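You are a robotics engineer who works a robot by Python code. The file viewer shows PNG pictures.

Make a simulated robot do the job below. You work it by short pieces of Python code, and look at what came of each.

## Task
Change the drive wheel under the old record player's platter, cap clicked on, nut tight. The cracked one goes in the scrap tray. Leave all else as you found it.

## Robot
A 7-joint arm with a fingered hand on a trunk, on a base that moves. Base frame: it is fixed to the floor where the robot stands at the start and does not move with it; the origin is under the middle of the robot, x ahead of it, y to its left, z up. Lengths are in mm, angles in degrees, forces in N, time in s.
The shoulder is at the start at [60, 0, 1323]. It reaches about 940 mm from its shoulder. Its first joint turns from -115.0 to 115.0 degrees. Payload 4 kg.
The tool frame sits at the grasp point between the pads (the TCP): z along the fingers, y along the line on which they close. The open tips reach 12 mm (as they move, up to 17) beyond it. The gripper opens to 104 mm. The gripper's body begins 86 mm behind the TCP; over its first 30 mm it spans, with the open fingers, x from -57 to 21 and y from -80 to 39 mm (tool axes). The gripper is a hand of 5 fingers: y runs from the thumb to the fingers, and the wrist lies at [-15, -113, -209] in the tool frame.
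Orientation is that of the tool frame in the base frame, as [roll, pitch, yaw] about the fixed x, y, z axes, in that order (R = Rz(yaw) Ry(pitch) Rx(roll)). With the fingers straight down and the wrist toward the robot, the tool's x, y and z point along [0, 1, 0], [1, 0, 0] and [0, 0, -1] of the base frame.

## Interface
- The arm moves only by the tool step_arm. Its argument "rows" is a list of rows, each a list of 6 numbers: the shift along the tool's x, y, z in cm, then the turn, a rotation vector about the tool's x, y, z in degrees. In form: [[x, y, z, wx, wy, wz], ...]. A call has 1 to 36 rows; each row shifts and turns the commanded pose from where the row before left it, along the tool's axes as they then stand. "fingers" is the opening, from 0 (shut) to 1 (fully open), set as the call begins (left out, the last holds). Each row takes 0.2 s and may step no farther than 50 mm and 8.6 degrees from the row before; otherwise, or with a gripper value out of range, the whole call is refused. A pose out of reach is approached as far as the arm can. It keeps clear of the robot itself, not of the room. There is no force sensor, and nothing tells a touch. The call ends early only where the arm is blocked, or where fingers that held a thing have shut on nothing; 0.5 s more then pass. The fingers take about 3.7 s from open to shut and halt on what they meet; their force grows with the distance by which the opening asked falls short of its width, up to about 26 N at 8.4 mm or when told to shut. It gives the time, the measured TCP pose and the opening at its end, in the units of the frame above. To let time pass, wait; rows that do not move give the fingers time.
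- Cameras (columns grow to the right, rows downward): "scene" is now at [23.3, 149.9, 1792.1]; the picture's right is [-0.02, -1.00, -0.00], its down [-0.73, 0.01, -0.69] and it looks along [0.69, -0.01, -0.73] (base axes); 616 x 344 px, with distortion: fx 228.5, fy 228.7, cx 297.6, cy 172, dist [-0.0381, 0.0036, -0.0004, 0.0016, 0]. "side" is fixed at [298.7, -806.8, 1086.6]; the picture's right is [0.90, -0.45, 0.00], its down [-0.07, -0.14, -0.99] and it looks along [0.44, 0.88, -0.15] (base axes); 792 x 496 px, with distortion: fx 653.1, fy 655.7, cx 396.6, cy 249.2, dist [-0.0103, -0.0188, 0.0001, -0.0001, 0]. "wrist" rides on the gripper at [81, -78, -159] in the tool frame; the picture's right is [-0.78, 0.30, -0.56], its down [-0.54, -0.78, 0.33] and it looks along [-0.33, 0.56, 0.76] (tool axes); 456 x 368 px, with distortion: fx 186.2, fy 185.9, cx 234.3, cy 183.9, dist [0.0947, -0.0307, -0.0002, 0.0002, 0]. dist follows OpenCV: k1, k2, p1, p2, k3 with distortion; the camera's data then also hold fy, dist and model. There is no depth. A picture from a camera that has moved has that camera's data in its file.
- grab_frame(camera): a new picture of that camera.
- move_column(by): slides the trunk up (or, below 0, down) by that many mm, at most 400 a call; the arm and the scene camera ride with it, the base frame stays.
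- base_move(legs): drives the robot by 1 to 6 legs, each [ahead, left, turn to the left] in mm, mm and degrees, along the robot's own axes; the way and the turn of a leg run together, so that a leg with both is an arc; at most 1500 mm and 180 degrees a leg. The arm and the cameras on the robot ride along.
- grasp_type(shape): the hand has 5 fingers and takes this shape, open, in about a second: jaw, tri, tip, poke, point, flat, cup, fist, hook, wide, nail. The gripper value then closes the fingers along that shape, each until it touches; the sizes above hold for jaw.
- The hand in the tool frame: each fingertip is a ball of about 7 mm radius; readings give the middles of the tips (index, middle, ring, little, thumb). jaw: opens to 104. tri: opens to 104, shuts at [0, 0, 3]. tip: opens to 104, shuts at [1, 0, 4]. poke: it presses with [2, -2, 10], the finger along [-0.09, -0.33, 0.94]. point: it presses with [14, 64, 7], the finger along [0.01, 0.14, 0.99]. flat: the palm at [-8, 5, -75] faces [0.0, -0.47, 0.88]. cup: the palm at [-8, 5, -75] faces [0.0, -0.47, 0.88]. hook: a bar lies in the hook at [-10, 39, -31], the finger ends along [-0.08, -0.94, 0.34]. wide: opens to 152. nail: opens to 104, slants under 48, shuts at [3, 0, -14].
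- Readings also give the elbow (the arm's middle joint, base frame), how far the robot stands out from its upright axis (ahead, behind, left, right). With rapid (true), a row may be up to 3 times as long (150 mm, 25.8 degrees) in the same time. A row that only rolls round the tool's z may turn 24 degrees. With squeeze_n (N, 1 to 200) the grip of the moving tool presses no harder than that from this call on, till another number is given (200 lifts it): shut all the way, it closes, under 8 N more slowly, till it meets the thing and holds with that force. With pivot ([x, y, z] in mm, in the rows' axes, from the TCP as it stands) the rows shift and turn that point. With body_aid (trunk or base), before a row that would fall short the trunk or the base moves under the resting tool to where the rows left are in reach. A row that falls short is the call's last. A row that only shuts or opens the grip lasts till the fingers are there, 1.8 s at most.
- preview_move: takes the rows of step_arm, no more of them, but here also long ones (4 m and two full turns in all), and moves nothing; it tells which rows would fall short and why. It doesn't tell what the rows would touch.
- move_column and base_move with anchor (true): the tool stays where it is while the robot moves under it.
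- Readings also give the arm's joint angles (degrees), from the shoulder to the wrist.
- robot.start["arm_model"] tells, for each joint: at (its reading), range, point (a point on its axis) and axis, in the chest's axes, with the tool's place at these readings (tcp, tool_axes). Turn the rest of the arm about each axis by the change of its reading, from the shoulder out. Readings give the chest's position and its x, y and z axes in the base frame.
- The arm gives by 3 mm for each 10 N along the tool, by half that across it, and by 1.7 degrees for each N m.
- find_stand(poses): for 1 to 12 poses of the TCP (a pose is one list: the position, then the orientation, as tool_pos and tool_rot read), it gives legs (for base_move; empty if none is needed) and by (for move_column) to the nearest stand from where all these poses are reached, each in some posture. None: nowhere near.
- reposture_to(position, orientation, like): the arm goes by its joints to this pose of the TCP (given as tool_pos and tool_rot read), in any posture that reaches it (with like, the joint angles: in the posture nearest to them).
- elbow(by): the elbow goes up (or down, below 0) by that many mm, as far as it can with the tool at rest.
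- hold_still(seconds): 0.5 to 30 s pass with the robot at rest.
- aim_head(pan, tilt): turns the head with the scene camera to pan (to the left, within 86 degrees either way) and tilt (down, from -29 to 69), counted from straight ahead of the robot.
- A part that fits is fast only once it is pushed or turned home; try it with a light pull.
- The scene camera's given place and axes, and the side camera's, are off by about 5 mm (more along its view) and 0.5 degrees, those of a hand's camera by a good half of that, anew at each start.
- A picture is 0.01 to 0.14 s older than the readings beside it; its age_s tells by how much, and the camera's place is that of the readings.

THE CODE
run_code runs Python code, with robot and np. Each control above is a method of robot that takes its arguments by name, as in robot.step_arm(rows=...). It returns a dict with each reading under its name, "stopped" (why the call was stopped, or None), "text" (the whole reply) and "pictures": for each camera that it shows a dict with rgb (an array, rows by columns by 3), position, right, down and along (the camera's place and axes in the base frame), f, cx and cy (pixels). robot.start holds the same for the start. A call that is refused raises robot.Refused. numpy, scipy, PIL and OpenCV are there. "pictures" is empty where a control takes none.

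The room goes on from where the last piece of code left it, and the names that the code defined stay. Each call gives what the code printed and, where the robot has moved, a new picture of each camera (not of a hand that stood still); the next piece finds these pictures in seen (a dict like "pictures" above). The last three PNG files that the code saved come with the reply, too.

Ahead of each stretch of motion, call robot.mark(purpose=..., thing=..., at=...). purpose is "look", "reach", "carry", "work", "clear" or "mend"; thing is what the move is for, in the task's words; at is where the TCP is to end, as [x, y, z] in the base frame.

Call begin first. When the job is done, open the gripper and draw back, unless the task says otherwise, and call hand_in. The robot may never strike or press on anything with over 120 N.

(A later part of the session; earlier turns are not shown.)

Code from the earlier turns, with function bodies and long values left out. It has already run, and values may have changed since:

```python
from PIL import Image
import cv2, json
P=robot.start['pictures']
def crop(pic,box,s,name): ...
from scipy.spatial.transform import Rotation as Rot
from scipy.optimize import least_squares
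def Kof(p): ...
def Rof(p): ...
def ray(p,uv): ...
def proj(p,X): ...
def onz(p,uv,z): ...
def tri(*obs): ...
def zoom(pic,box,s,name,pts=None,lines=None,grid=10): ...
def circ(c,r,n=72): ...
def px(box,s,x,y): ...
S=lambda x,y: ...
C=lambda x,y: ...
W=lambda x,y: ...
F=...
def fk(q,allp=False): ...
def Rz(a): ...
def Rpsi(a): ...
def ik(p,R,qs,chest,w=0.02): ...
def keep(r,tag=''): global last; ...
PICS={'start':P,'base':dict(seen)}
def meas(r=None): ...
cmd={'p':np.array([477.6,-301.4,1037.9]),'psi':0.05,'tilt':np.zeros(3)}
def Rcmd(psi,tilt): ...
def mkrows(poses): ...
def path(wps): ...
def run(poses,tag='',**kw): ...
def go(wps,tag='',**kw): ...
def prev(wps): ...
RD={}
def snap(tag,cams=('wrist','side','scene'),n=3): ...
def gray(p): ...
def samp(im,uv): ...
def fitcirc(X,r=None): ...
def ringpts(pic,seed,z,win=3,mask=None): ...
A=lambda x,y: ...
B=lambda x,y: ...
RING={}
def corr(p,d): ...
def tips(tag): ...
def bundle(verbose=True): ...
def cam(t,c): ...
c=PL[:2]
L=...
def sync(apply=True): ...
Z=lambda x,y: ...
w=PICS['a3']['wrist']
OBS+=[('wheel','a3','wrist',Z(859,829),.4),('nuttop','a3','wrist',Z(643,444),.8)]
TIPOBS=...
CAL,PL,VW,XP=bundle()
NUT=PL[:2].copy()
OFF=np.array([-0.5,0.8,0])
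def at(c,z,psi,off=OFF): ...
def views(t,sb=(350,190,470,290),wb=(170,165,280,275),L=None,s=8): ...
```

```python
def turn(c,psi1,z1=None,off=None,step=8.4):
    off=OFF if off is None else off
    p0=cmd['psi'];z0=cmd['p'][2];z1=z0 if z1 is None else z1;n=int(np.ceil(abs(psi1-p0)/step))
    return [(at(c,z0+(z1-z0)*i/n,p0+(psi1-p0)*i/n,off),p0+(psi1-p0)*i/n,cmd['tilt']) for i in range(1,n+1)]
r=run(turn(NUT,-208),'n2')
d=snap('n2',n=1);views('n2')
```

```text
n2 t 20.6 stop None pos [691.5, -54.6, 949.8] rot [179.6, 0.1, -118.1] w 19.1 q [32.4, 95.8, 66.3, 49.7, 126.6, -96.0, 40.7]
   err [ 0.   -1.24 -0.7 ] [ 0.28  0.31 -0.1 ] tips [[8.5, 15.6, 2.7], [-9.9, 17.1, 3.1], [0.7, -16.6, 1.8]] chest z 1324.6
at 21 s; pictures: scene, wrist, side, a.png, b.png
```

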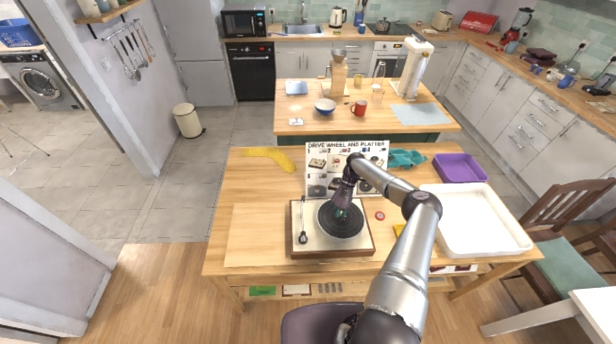

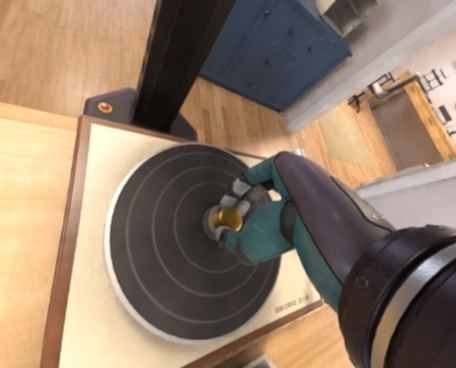

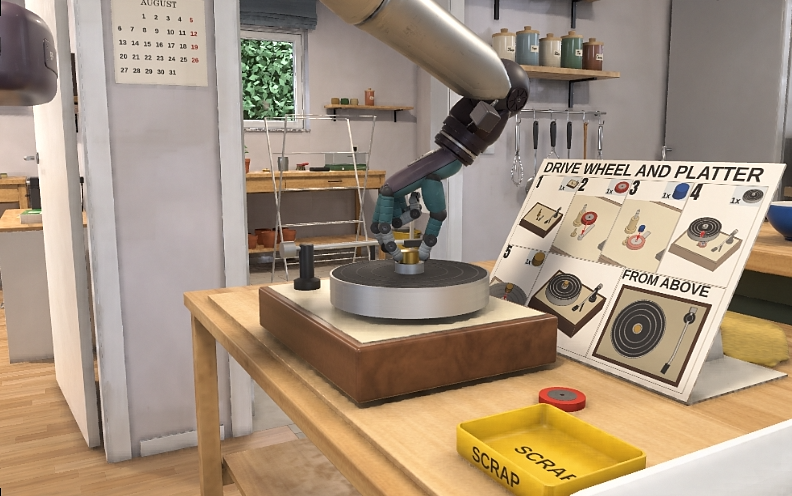

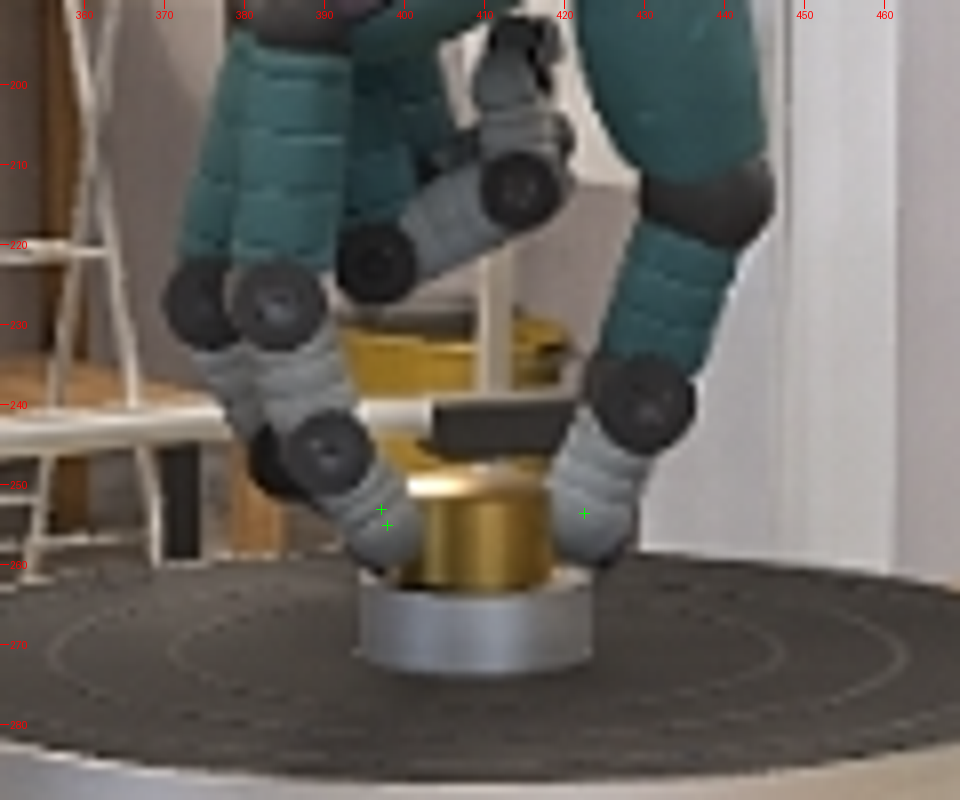

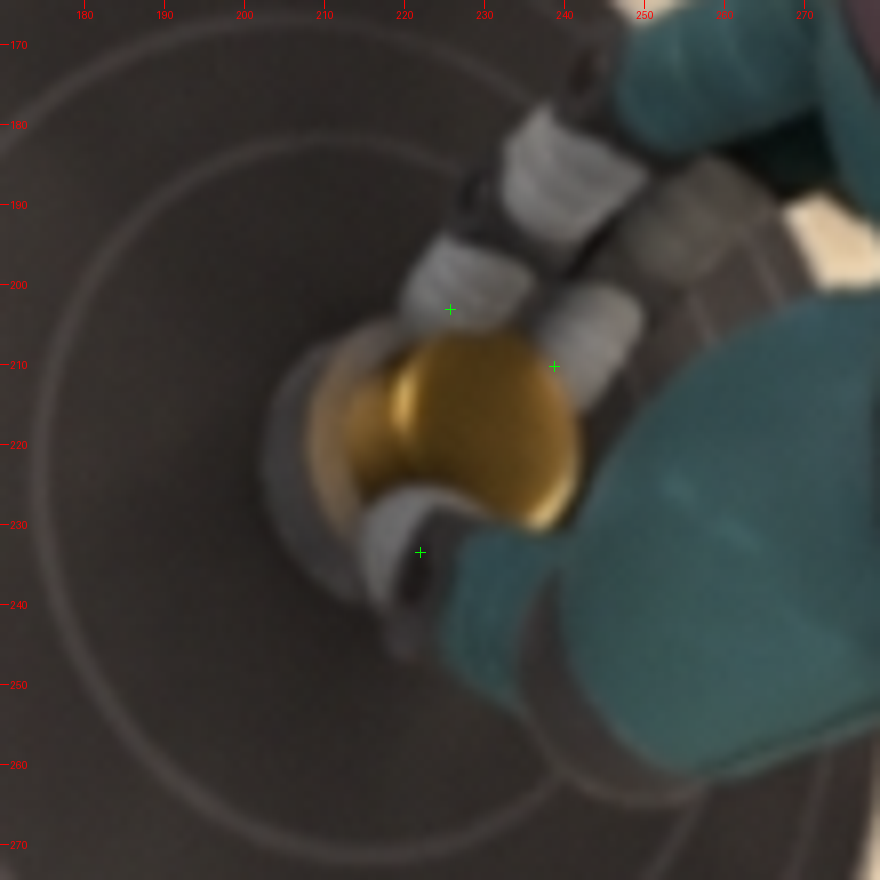

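```python
def strip(tags,box=(388,235,430,280),s=8,name='a.png',camn='side'):
    ims=[Image.fromarray(PICS[t][camn]['rgb']).crop(box).resize(((box[2]-box[0])*s,(box[3]-box[1])*s),Image.BICUBIC) for t in tags]
    o=Image.new('RGB',(sum(i.width for i in ims),ims[0].height))
    for k,i in enumerate(ims): o.paste(i,(k*i.width,0))
    o.save(name)
def prof(tags,u0=405,u1=413,v0=243,v1=268):
    for t in tags: print(t,PICS[t]['side']['rgb'][v0:v1,u0:u1,2].mean(1).round().astype(int))
prof(['start','a2','a3','n1','n2']);strip(['a2','n1','n2'])
```

```text
start [ 49  49  48  36  44 101 128 145 139  56  48  52  51  51  50  49  48  47  46  47  51  98 158 159 159]
a2 [ 47  47  46  34  43 104 122 132 129  48  46  50  48  48  48  46  45  44  42  44  48  89 138 141 142]
a3 [ 45  44  43  31  41 105 118 127 126  47  45  49  47  47  47  46  45  43  43  45  48  85 142 143 143]
n1 [ 81  88  88  88  98  89  90  80  73  41  64  70  63  61  58  56  50  44  42  43  44  77 142 141 141]
n2 [ 44  45  43  32  43 112 122 143 107  40  51  51  50  48  47  47  46  46  45  51  42  82 143 142 143]
at 21 s; pictures: a.png
```

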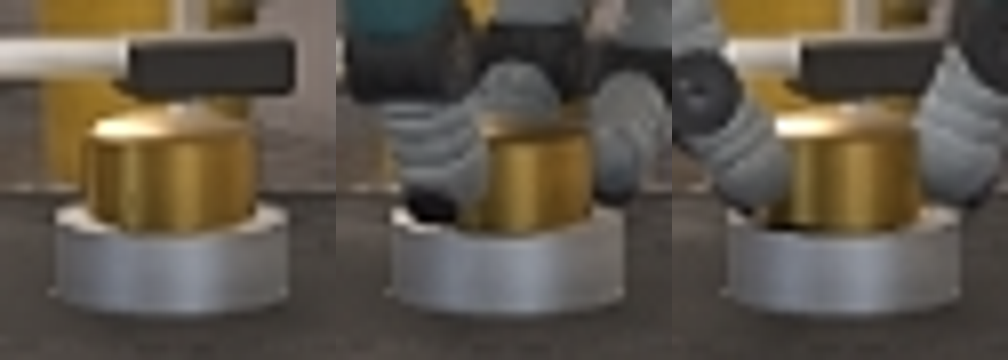

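```python
ps=turn(NUT,30,951.8)
ps+=[(ps[-1][0]+[0,0,dz],30,cmd['tilt']) for dz in (1.5,3)]
r=run(ps,'n3')
d=snap('n3',n=1);views('n3');prof(['n1','n2','n3']);strip(['n1','n2','n3'],name='c.png');print(r['text'])
```

```text
n3 t 27.1 stop None pos [689.4, -52.5, 950.9] rot [-179.9, -0.1, 120.2] w 18.8 q [45.8, 70.7, 36.6, 98.9, 17.6, -1.6, -84.8]
   err [-0.68  0.01 -3.9 ] [0.04 0.14 0.2 ] tips [[8.5, 15.6, 2.7], [-9.1, 17.0, 3.3], [-0.6, -16.6, 1.9]] chest z 1325.3
n1 [ 81  88  88  88  98  89  90  80  73  41  64  70  63  61  58  56  50  44  42  43  44  77 142 141 141]
n2 [ 44  45  43  32  43 112 122 143 107  40  51  51  50  48  47  47  46  46  45  51  42  82 143 142 143]
n3 [ 88  84  86  97  80  95 104  92  43  62  70  66  63  60  56  51  45  43  46  53   2  84 150 143 143]
time: 27.1
tool_pos: [689.4, -52.5, 950.9]
tool_rot: [-179.9, -0.1, 120.2]
width: 18.8
shape: tri
fingertips: [[8.5, 15.6, 2.7], [-9.1, 17.0, 3.3], [-25.9, -5.0, -65.8], [-37.2, -5.7, -71.5], [-0.6, -16.6, 1.9]]
joint angles: [45.8, 70.7, 36.6, 98.9, 17.6, -1.6, -84.8]
elbow: [420.4, -236.3, 1439.3]
joints allow a turn about the tool's z of: [360.0, -160.0]
trunk travel left (down, up): [-906.0, 84.0]
robot x, y, heading: [132.7, -1.0, 0.0]
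stands out: [616.0, 276.0, 276.0, 318.0]
chest position: [133.5, 0.2, 1325.3]
chest axes: [[1.0, 0.0, -0.0022], [0.0, 1.0, 0.0002], [0.0022, -0.0002, 1.0]]
head pan, tilt: [-1.0, 46.6]
at 27 s; pictures: scene, wrist, side, a.png, b.png, c.png
```

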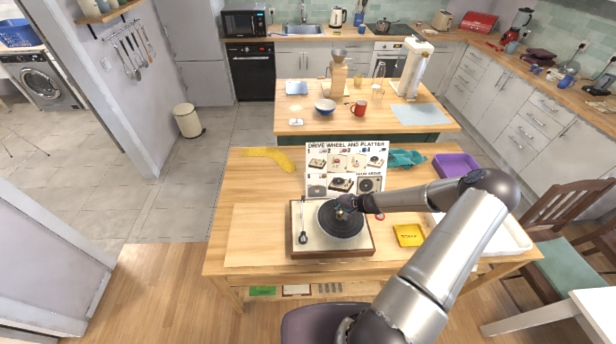

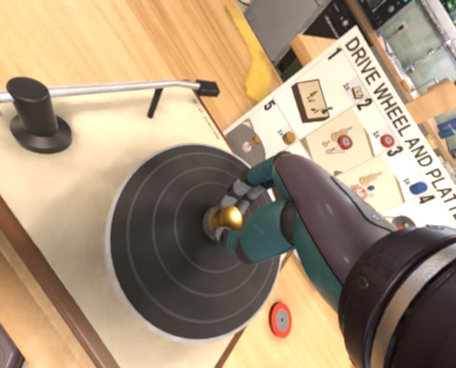

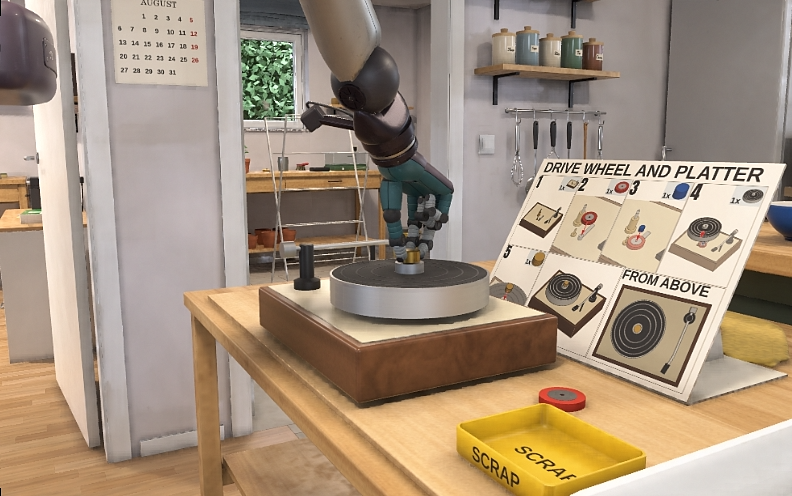

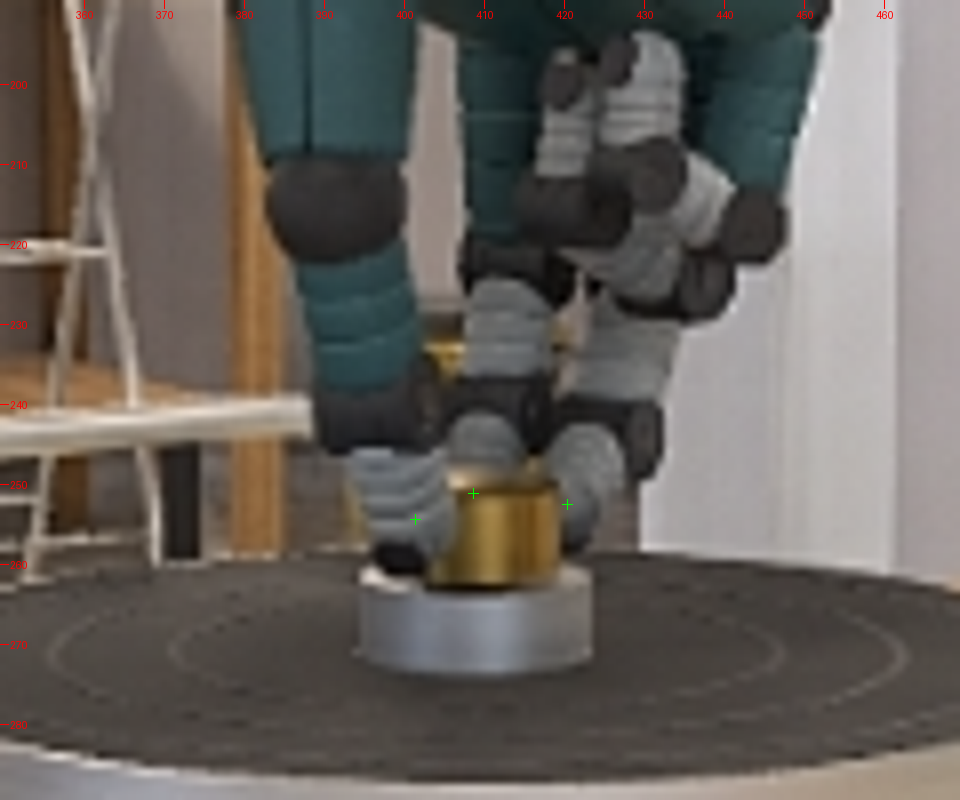

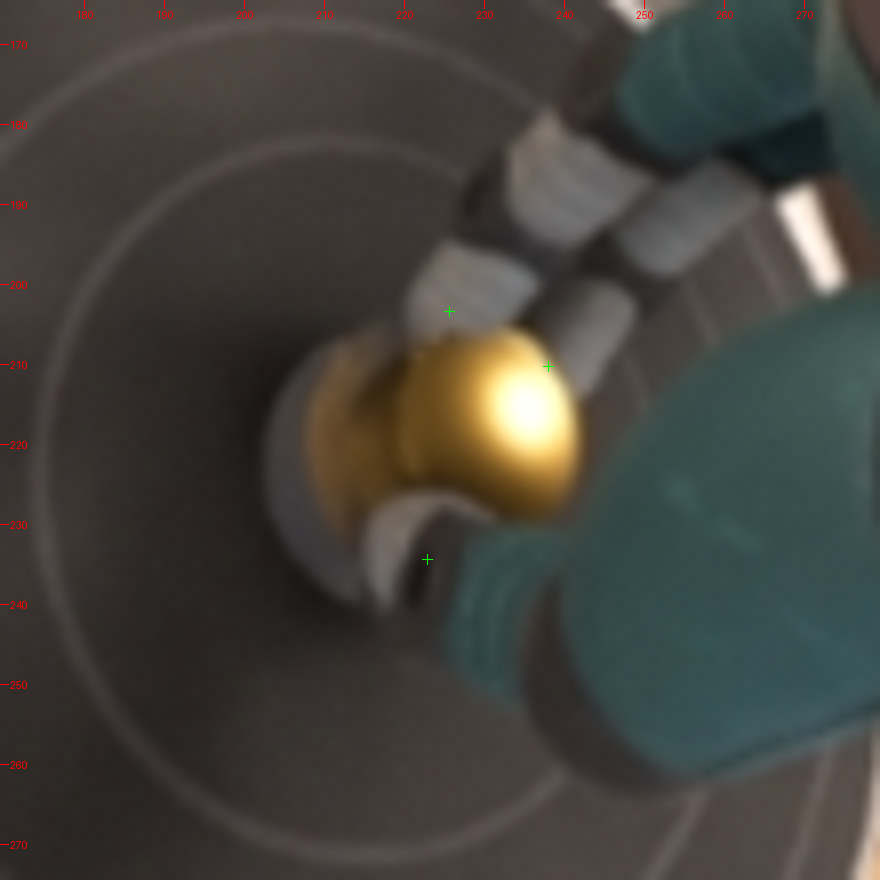

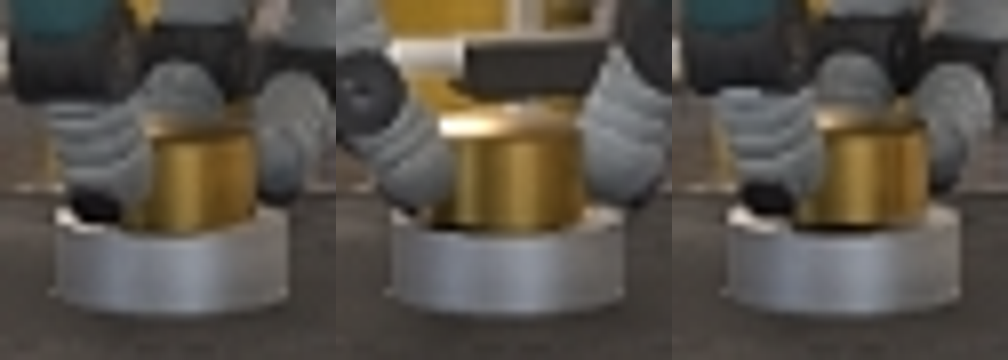

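```python
ps=turn(NUT,180,954.3)
print(robot.preview_move(rows=mkrows(ps))['text'])
if 'every row is in reach' in robot.preview_move(rows=mkrows(ps))['text']:
    r=run(ps,'n4')
    d=snap('n4',n=1);views('n4');prof(['n1','n2','n3','n4']);strip(['n2','n3','n4'],name='c.png');print(r['text'])
```

```text
every row is in reach
fingertips at the last pose, as now bent (base frame): [[676.0, -62.0, 951.0], [674.0, -45.0, 951.0], [695.0, -29.0, 1020.0], [697.0, -17.0, 1025.0], [708.0, -54.0, 952.0]]
n4 t 31.3 stop None pos [690.6, -53.7, 951.3] rot [179.7, -0.1, -89.9] w 18.7 q [17.6, 84.2, 33.8, 49.9, -34.2, 91.7, -169.0]
   err [-1.23 -0.66 -3.  ] [-0.1  0.3  0.1] tips [[6.9, 15.2, 2.7], [-9.0, 16.3, 3.0], [0.7, -17.0, 2.8]] chest z 1326.7
n1 [ 81  88  88  88  98  89  90  80  73  41  64  70  63  61  58  56  50  44  42  43  44  77 142 141 141]
n2 [ 44  45  43  32  43 112 122 143 107  40  51  51  50  48  47  47  46  46  45  51  42  82 143 142 143]
n3 [ 88  84  86  97  80  95 104  92  43  62  70  66  63  60  56  51  45  43  46  53   2  84 150 143 143]
n4 [ 47  46  46  33  51 144 150 108  46  77  80  76  71  66  61  53  47  43  52  27   4  94 168 161 160]
time: 31.3
tool_pos: [690.6, -53.7, 951.3]
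tool_rot: [179.7, -0.1, -89.9]
width: 18.7
shape: tri
fingertips: [[6.9, 15.2, 2.7], [-9.0, 16.3, 3.0], [-25.9, -5.0, -65.8], [-37.2, -5.7, -71.5], [0.7, -17.0, 2.8]]
joint angles: [17.6, 84.2, 33.8, 49.9, -34.2, 91.7, -169.0]
elbow: [521.1, -106.7, 1359.0]
joints allow a turn about the tool's z of: [360.0, -10.0]
trunk travel left (down, up): [-906.0, 84.0]
robot x, y, heading: [132.7, -1.0, 0.0]
stands out: [735.0, 276.0, 276.0, 276.0]
chest position: [134.8, 0.4, 1326.7]
chest axes: [[1.0, -0.0001, -0.0031], [0.0001, 1.0, 0.0002], [0.0031, -0.0002, 1.0]]
head pan, tilt: [-1.0, 46.6]
at 31 s; pictures: scene, wrist, side, a.png, b.png, c.png
```

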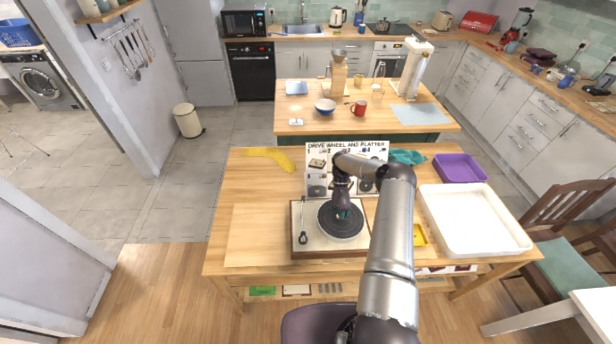

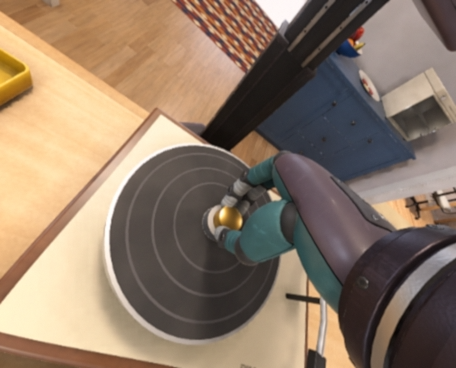

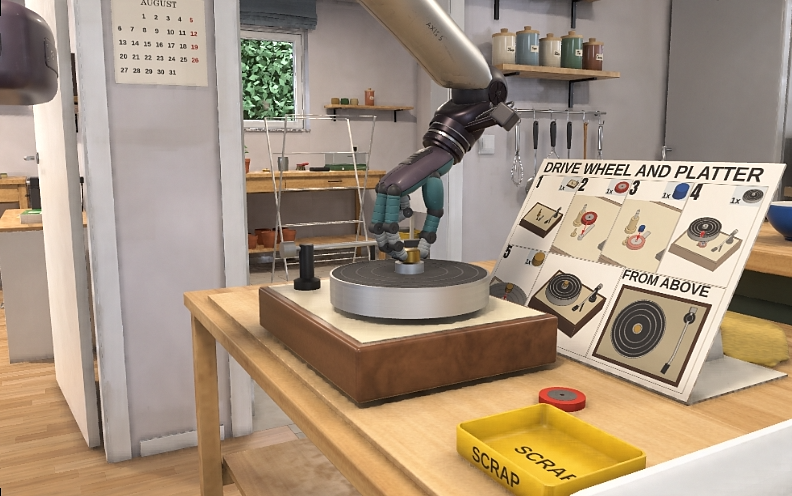

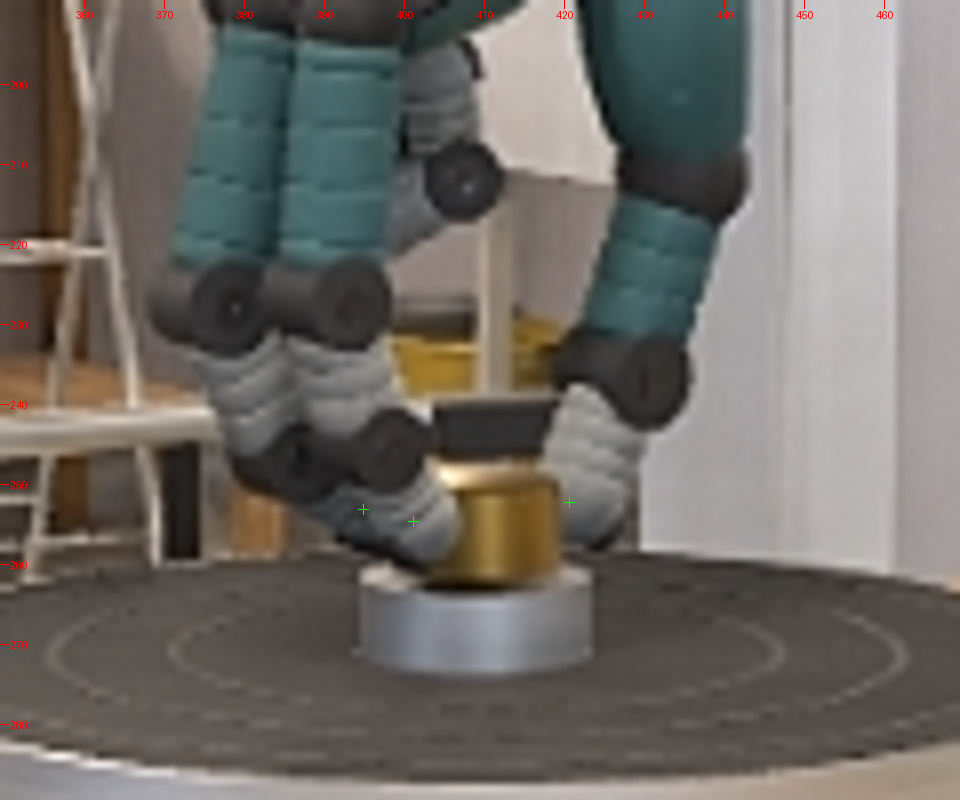

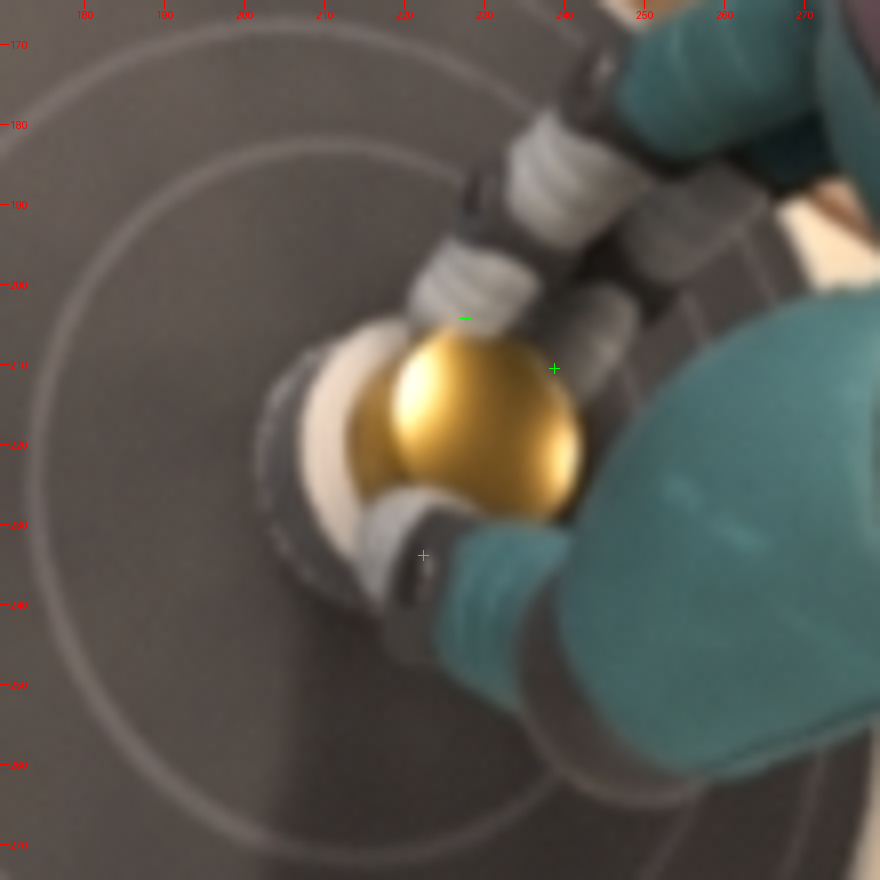

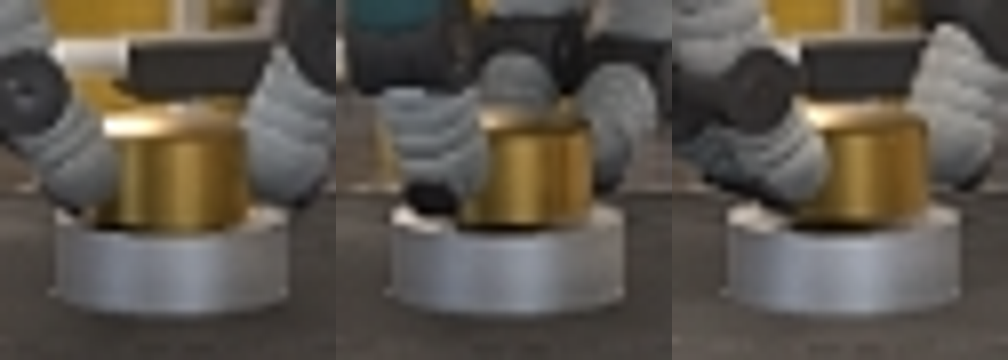

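```python
def roll(psi1,step=15):
    p0=cmd['psi'];n=int(np.ceil(abs(psi1-p0)/step));return [(cmd['p'].copy(),p0+(psi1-p0)*i/n,cmd['tilt']) for i in range(1,n+1)]
def hold(n=1): return [(cmd['p'].copy(),cmd['psi'],cmd['tilt'])]*n
robot.mark(purpose='reach',thing='nut',at=[*NUT,951])
ps=hold()+roll(-240)+[(at(NUT,951.3,-240),-240,cmd['tilt'])]
t=robot.preview_move(rows=mkrows(ps))['text'];print(t)
if 'every row is in reach' in t:
    r=run(ps,'n5',fingers=0.46)
    d=snap('n5',n=1);views('n5');prof(['a2','n4','n5']);strip(['a2','n4','n5'],name='c.png')
```

```text
every row is in reach
fingertips at the last pose, as now bent (base frame): [[677.0, -44.0, 948.0], [691.0, -35.0, 948.0], [714.0, -45.0, 1017.0], [725.0, -41.0, 1022.0], [698.0, -69.0, 948.0]]
n5 t 38.8 stop None pos [689.7, -54.7, 950.1] rot [179.9, 0.0, -149.8] w 48.0 q [42.4, 94.5, 66.0, 59.4, 135.0, -79.7, 65.5]
   err [-1.29 -1.22 -1.2 ] [0.09 0.05 0.2 ] tips [[7.9, 31.0, 4.2], [-9.4, 31.1, 4.5], [0.0, -32.1, 2.7]] chest z 1325.7
a2 [ 47  47  46  34  43 104 122 132 129  48  46  50  48  48  48  46  45  44  42  44  48  89 138 141 142]
n4 [ 47  46  46  33  51 144 150 108  46  77  80  76  71  66  61  53  47  43  52  27   4  94 168 161 160]
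n5 [ 45  45  44  31  53 147 148 110  24  53  48  48  48  48  48  46  45  46  57  31   6  89 160 152 152]
at 39 s; pictures: scene, wrist, side, a.png, b.png, c.png
```

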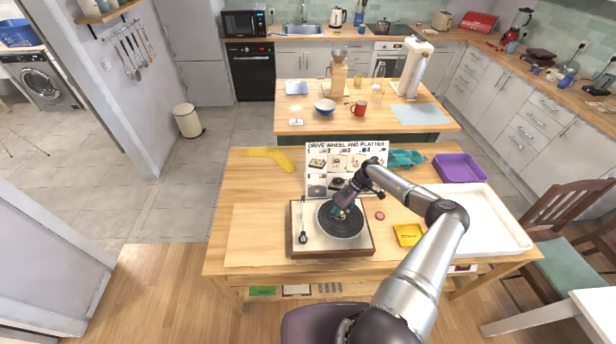

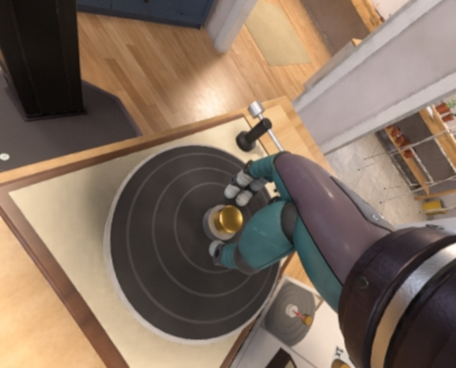

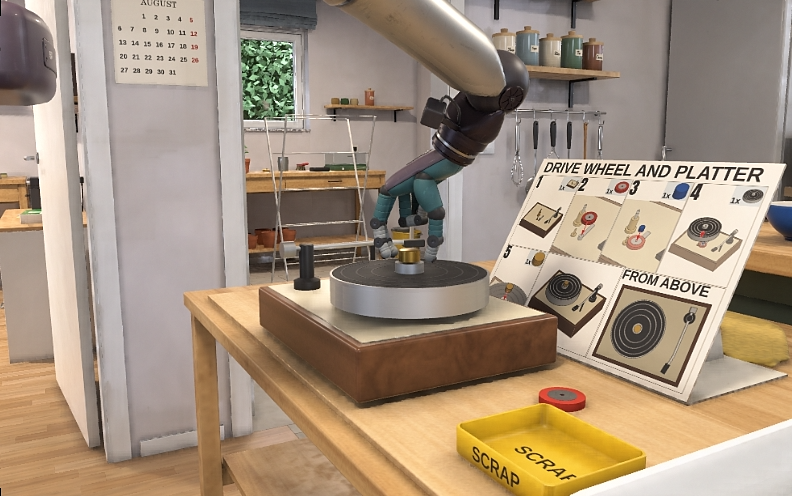

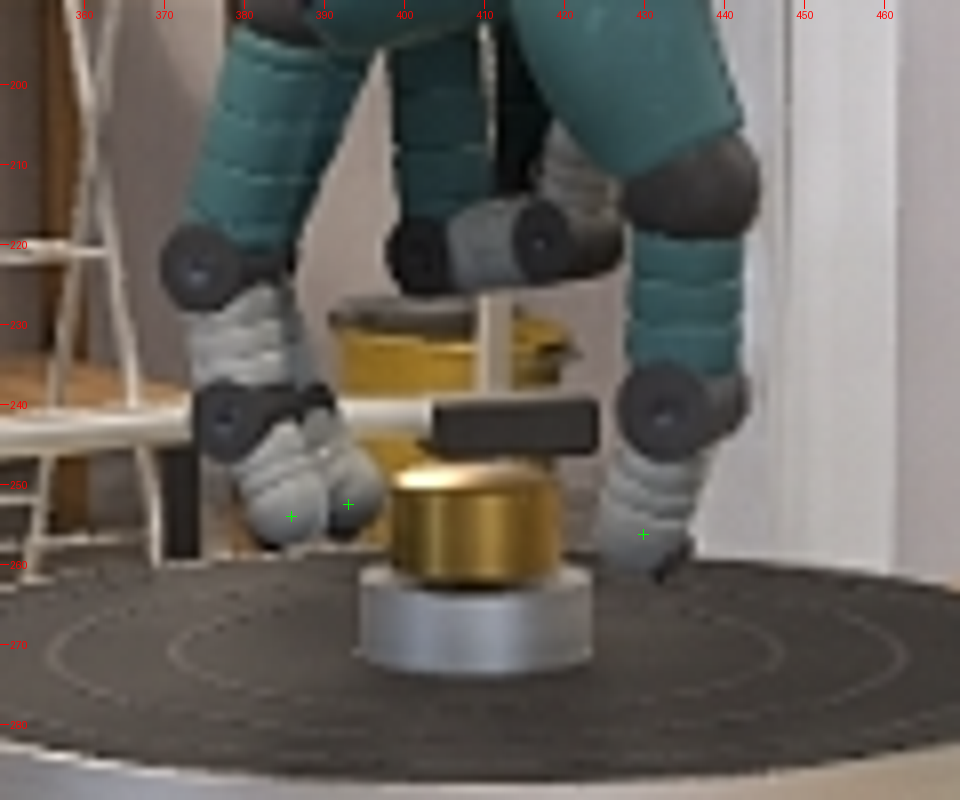

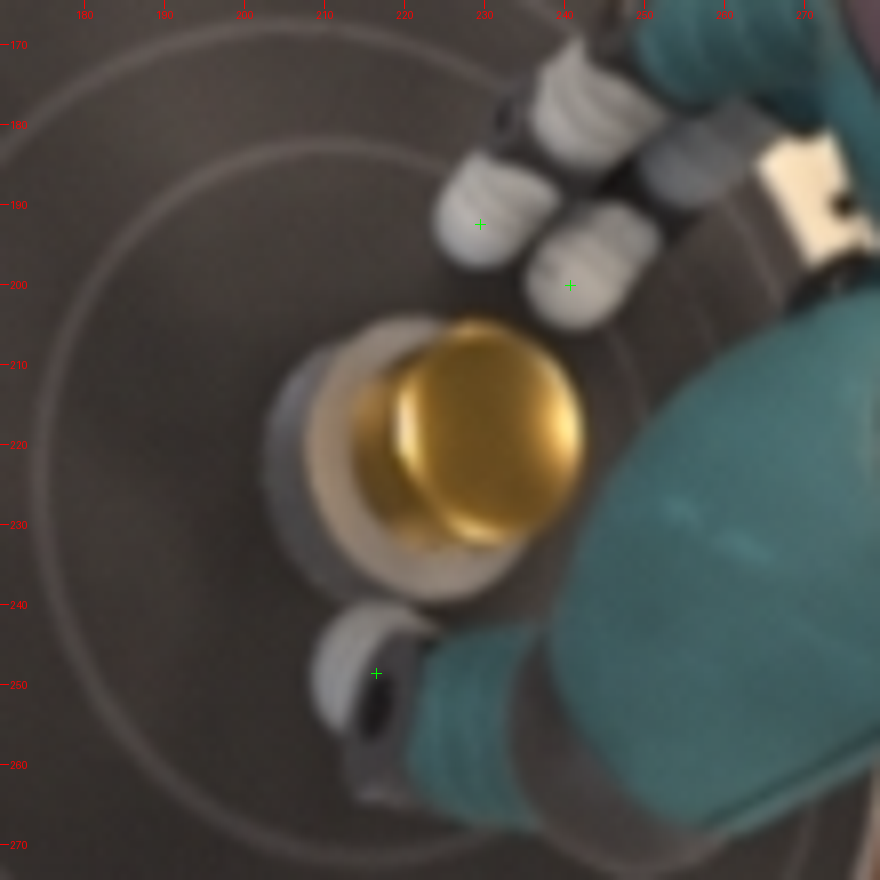

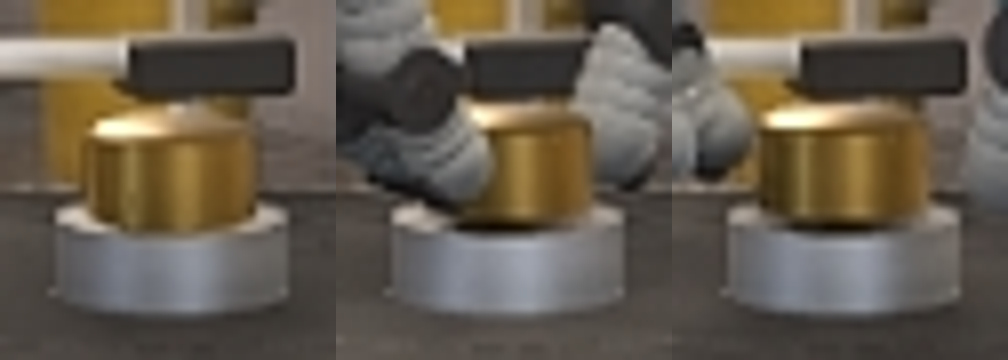

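```python
sync(False)
robot.mark(purpose='work',thing='nut',at=[*NUT,955])
r=run(hold(2)+turn(NUT,-10,955.0),'n6',fingers=0.0)
d=snap('n6',n=1);views('n6');prof(['a2','n5','n6']);strip(['a2','n5','n6'],name='c.png')
```

```text
sync [-0.63 -0.59 -0.5 ] [0.27 0.37 0.27]
n6 t 46.9 stop None pos [690.4, -51.2, 951.8] rot [-179.9, 0.2, 80.1] w 17.9 q [40.4, 71.1, 39.5, 106.4, 36.3, -36.6, -65.5]
   err [ 0.08  0.71 -3.2 ] [-0.18  0.13  0.1 ] tips [[9.5, 13.9, 3.6], [-8.2, 18.2, 4.0], [-1.7, -16.1, 3.1]] chest z 1326.1
a2 [ 47  47  46  34  43 104 122 132 129  48  46  50  48  48  48  46  45  44  42  44  48  89 138 141 142]
n5 [ 45  45  44  31  53 147 148 110  24  53  48  48  48  48  48  46  45  46  57  31   6  89 160 152 152]
n6 [ 43  43  40  26  83 149 134  36  48  51  50  50  50  50  48  47  47  51  79  56  16  89 158 151 150]
at 47 s; pictures: scene, wrist, side, a.png, b.png, c.png
```

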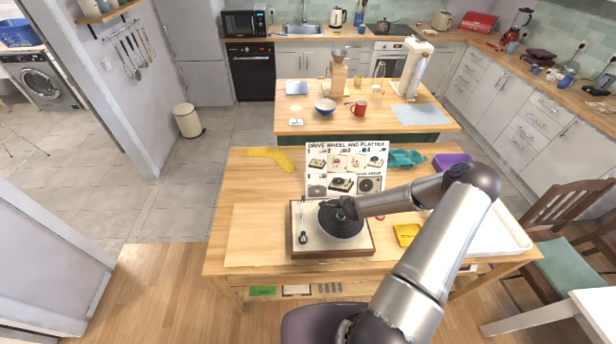

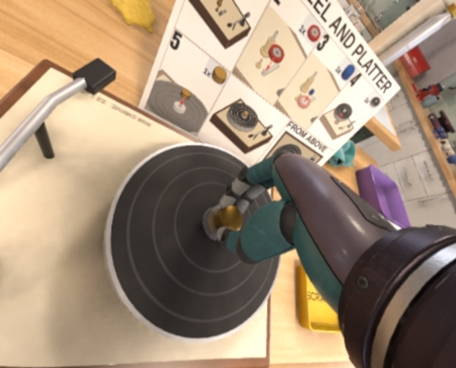

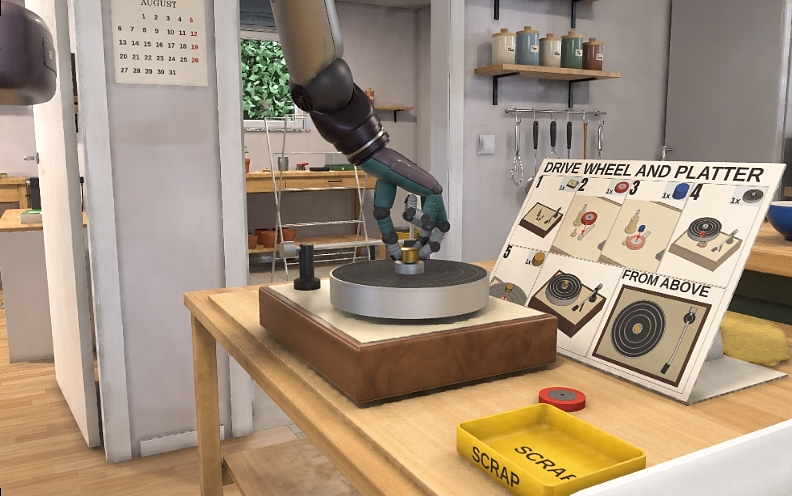

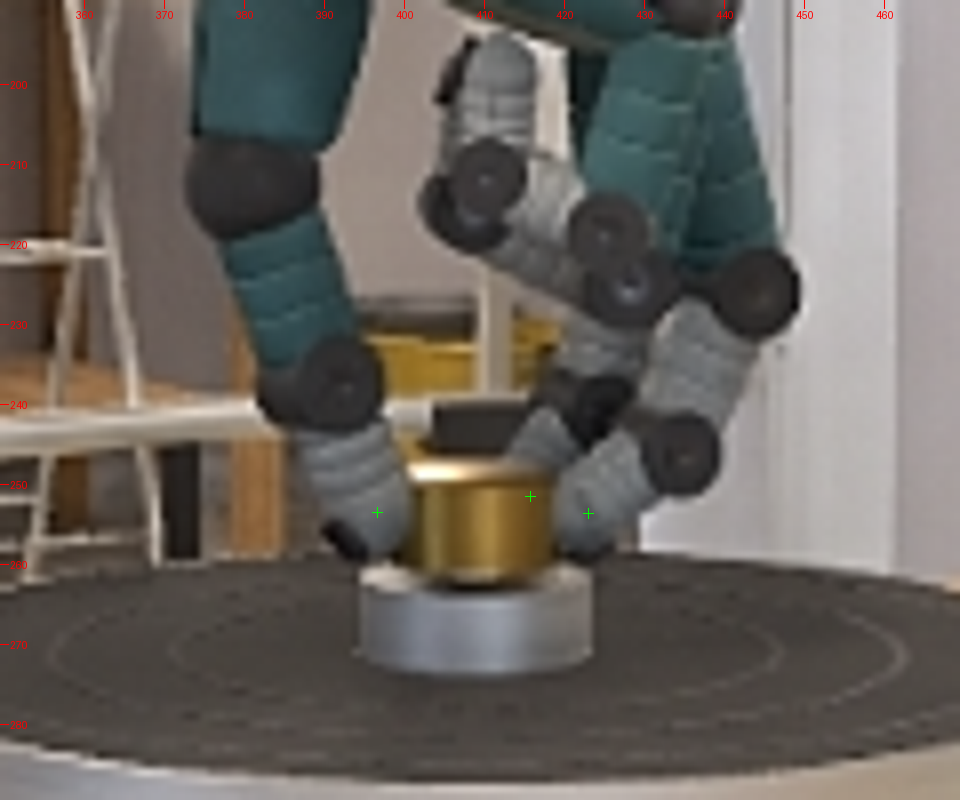

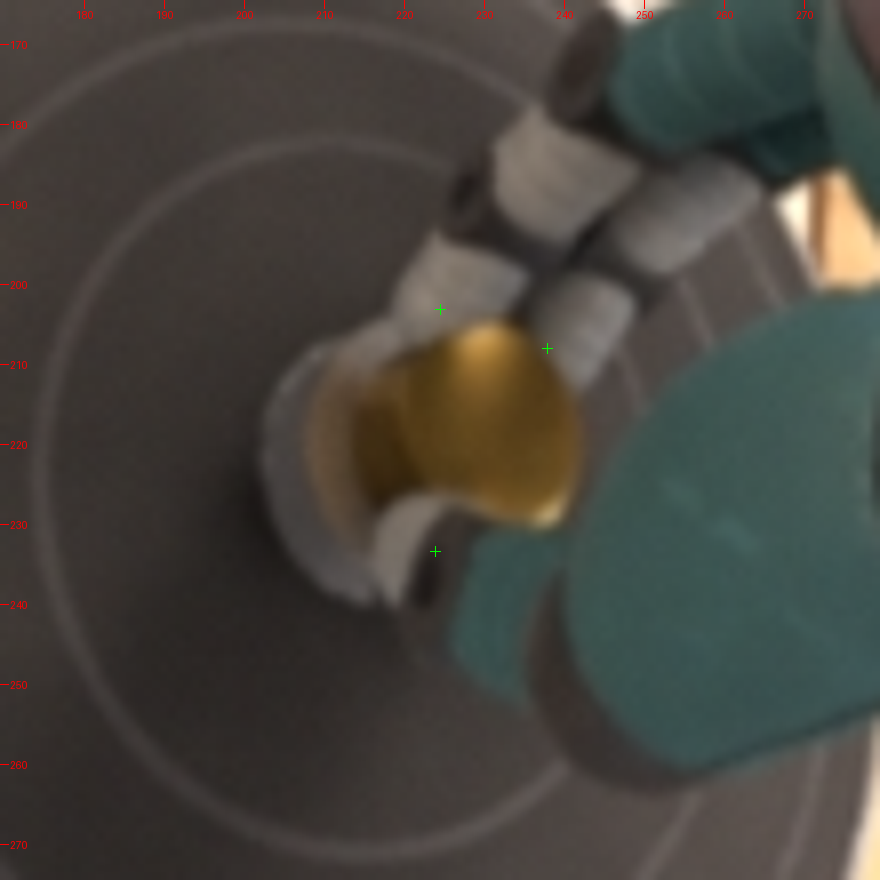

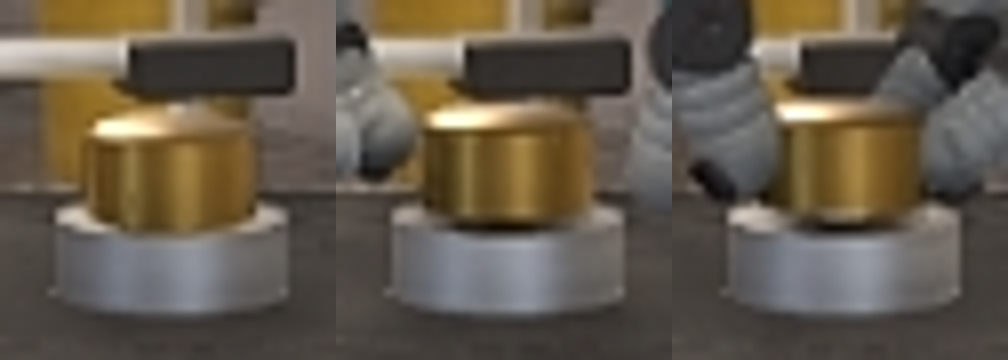

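```python
ps=turn(NUT,180,955.7)
t=robot.preview_move(rows=mkrows(ps))['text'];print(t)
if 'every row is in reach' in t:
    r=run(ps,'n7')
    d=snap('n7',n=1);views('n7');prof(['a2','n6','n7']);strip(['n5','n6','n7'],name='c.png')
```

```text
every row is in reach
fingertips at the last pose, as now bent (base frame): [[677.0, -63.0, 950.0], [673.0, -46.0, 949.0], [696.0, -29.0, 1018.0], [697.0, -17.0, 1023.0], [707.0, -52.0, 950.0]]
n7 t 52.2 stop None pos [692.6, -53.4, 952.1] rot [179.8, 0.1, -90.1] w 17.9 q [17.7, 84.3, 33.9, 49.7, -34.3, 91.9, -168.9]
   err [ 0.77 -0.36 -3.6 ] [ 0.1  0.2 -0.1] tips [[7.8, 14.3, 2.5], [-9.3, 18.5, 4.2], [0.1, -16.5, 2.8]] chest z 1326.3
a2 [ 47  47  46  34  43 104 122 132 129  48  46  50  48  48  48  46  45  44  42  44  48  89 138 141 142]
n6 [ 43  43  40  26  83 149 134  36  48  51  50  50  50  50  48  47  47  51  79  56  16  89 158 151 150]
n7 [ 41  41  34  18 152 144  93  46  90  86  88  83  75  69  61  53  46  54  30  21  28  97 167 160 160]
at 52 s; pictures: scene, wrist, side, a.png, b.png, c.png
```

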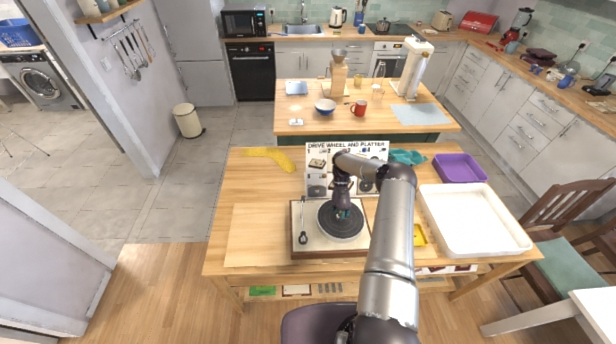

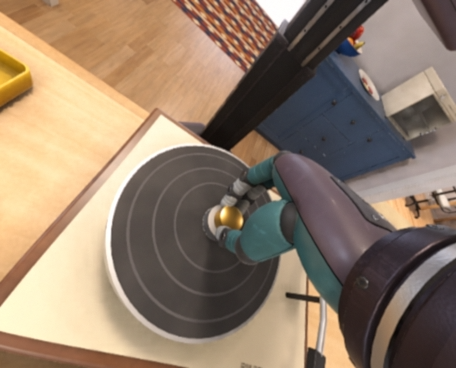

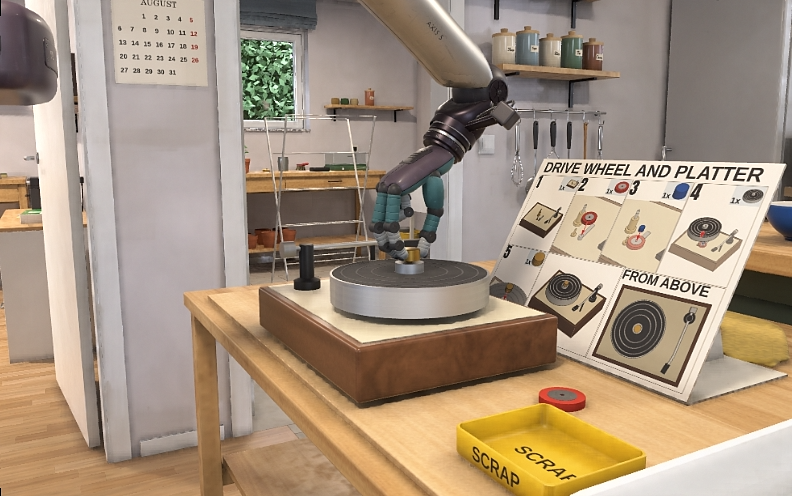

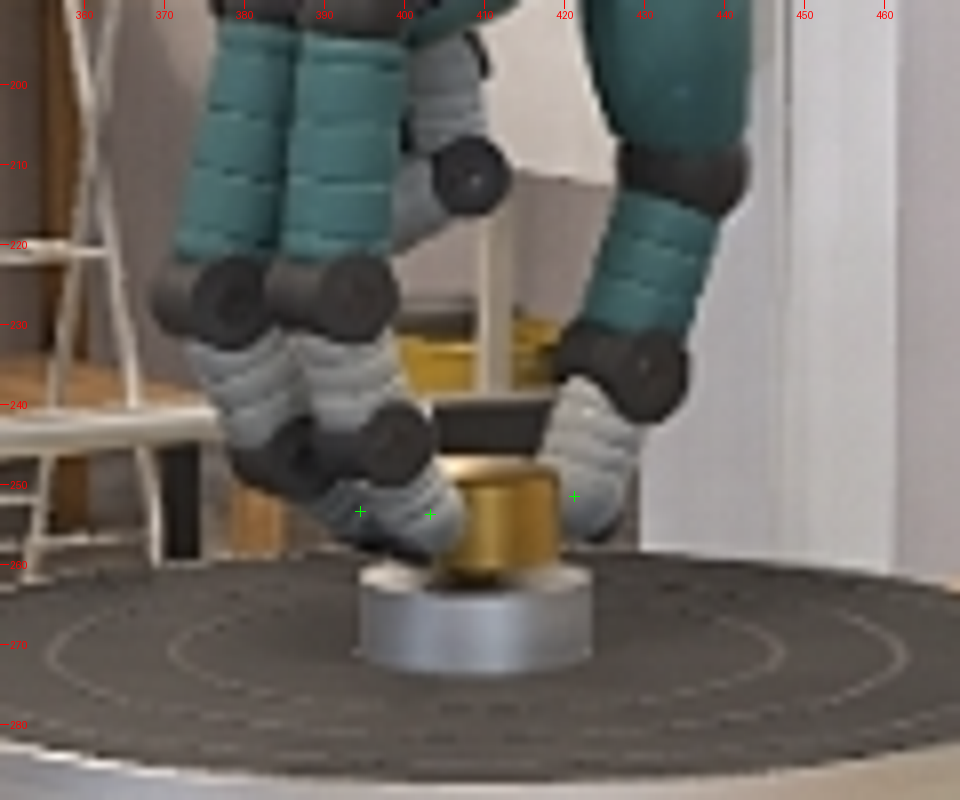

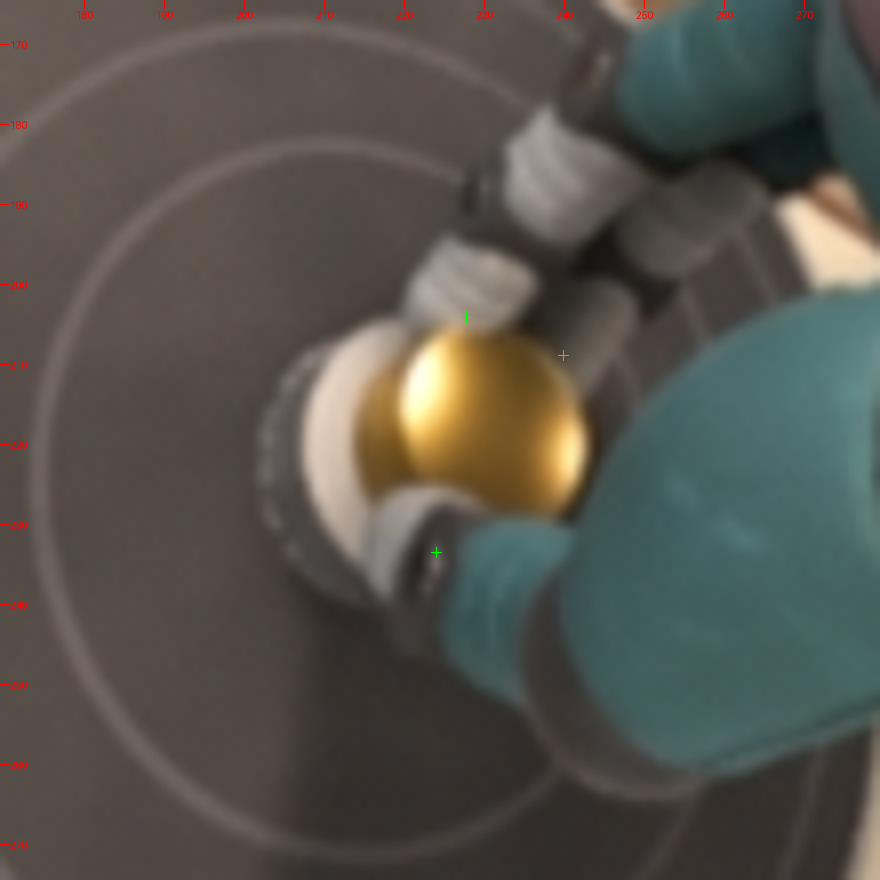

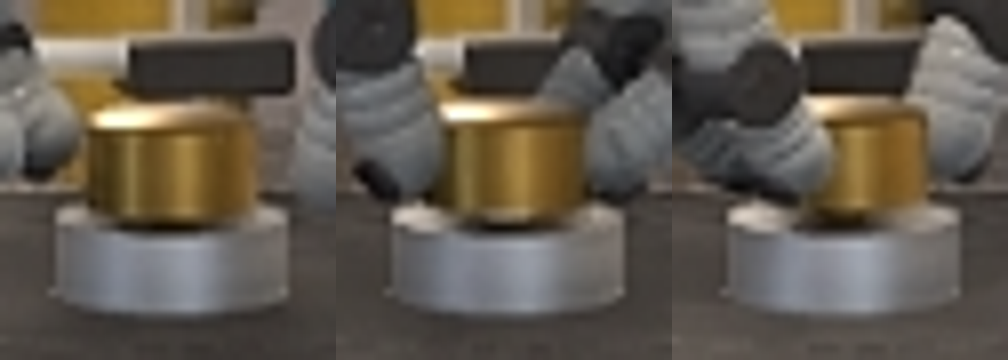

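```python
robot.mark(purpose='reach',thing='nut',at=[*NUT,953])
ps=hold()+roll(-240)+[(at(NUT,952.6,-240),-240,cmd['tilt'])]
t=robot.preview_move(rows=mkrows(ps))['text'];assert 'every row is in reach' in t,t
r=run(ps,'n8',fingers=0.46);snap('n8',n=1)
assert r['stopped'] is None
robot.mark(purpose='work',thing='nut',at=[*NUT,957])
r=run(hold(2)+turn(NUT,-10,956.6),'n9',fingers=0.0)
d=snap('n9',n=1);views('n9');prof(['a2','n8','n9']);strip(['n7','n8','n9'],name='c.png')
```

```text
n8 t 60.5 stop None pos [690.0, -54.5, 950.9] rot [179.6, -0.1, -150.3] w 48.4 q [41.9, 94.1, 64.4, 58.8, 136.9, -79.1, 64.5]
   err [-0.99 -1.02 -1.7 ] [ 0.3   0.29 -0.3 ] tips [[9.2, 31.1, 4.2], [-8.2, 30.9, 4.1], [0.3, -31.1, 3.4]] chest z 1326.8
n9 t 68.4 stop None pos [691.4, -52.0, 951.8] rot [-179.7, 0.1, 80.0] w 17.7 q [39.7, 70.3, 38.6, 106.2, 36.9, -35.6, -64.7]
   err [ 1.08 -0.09 -4.8 ] [-0.05  0.31 -0.  ] tips [[9.1, 16.1, 4.2], [-8.1, 15.9, 3.5], [-0.4, -17.7, 3.9]] chest z 1326.2
a2 [ 47  47  46  34  43 104 122 132 129  48  46  50  48  48  48  46  45  44  42  44  48  89 138 141 142]
n8 [ 45  44  37  20 151 146  88  17  57  50  49  49  49  50  48  48  49  61  32  20  29  91 157 151 150]
n9 [ 40  19 124 134 101  36  46  48  46  46  46  45  45  45  46  53  63  53  52  81  83 111 152 148 149]
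at 68 s; pictures: scene, wrist, side, a.png, b.png, c.png
```

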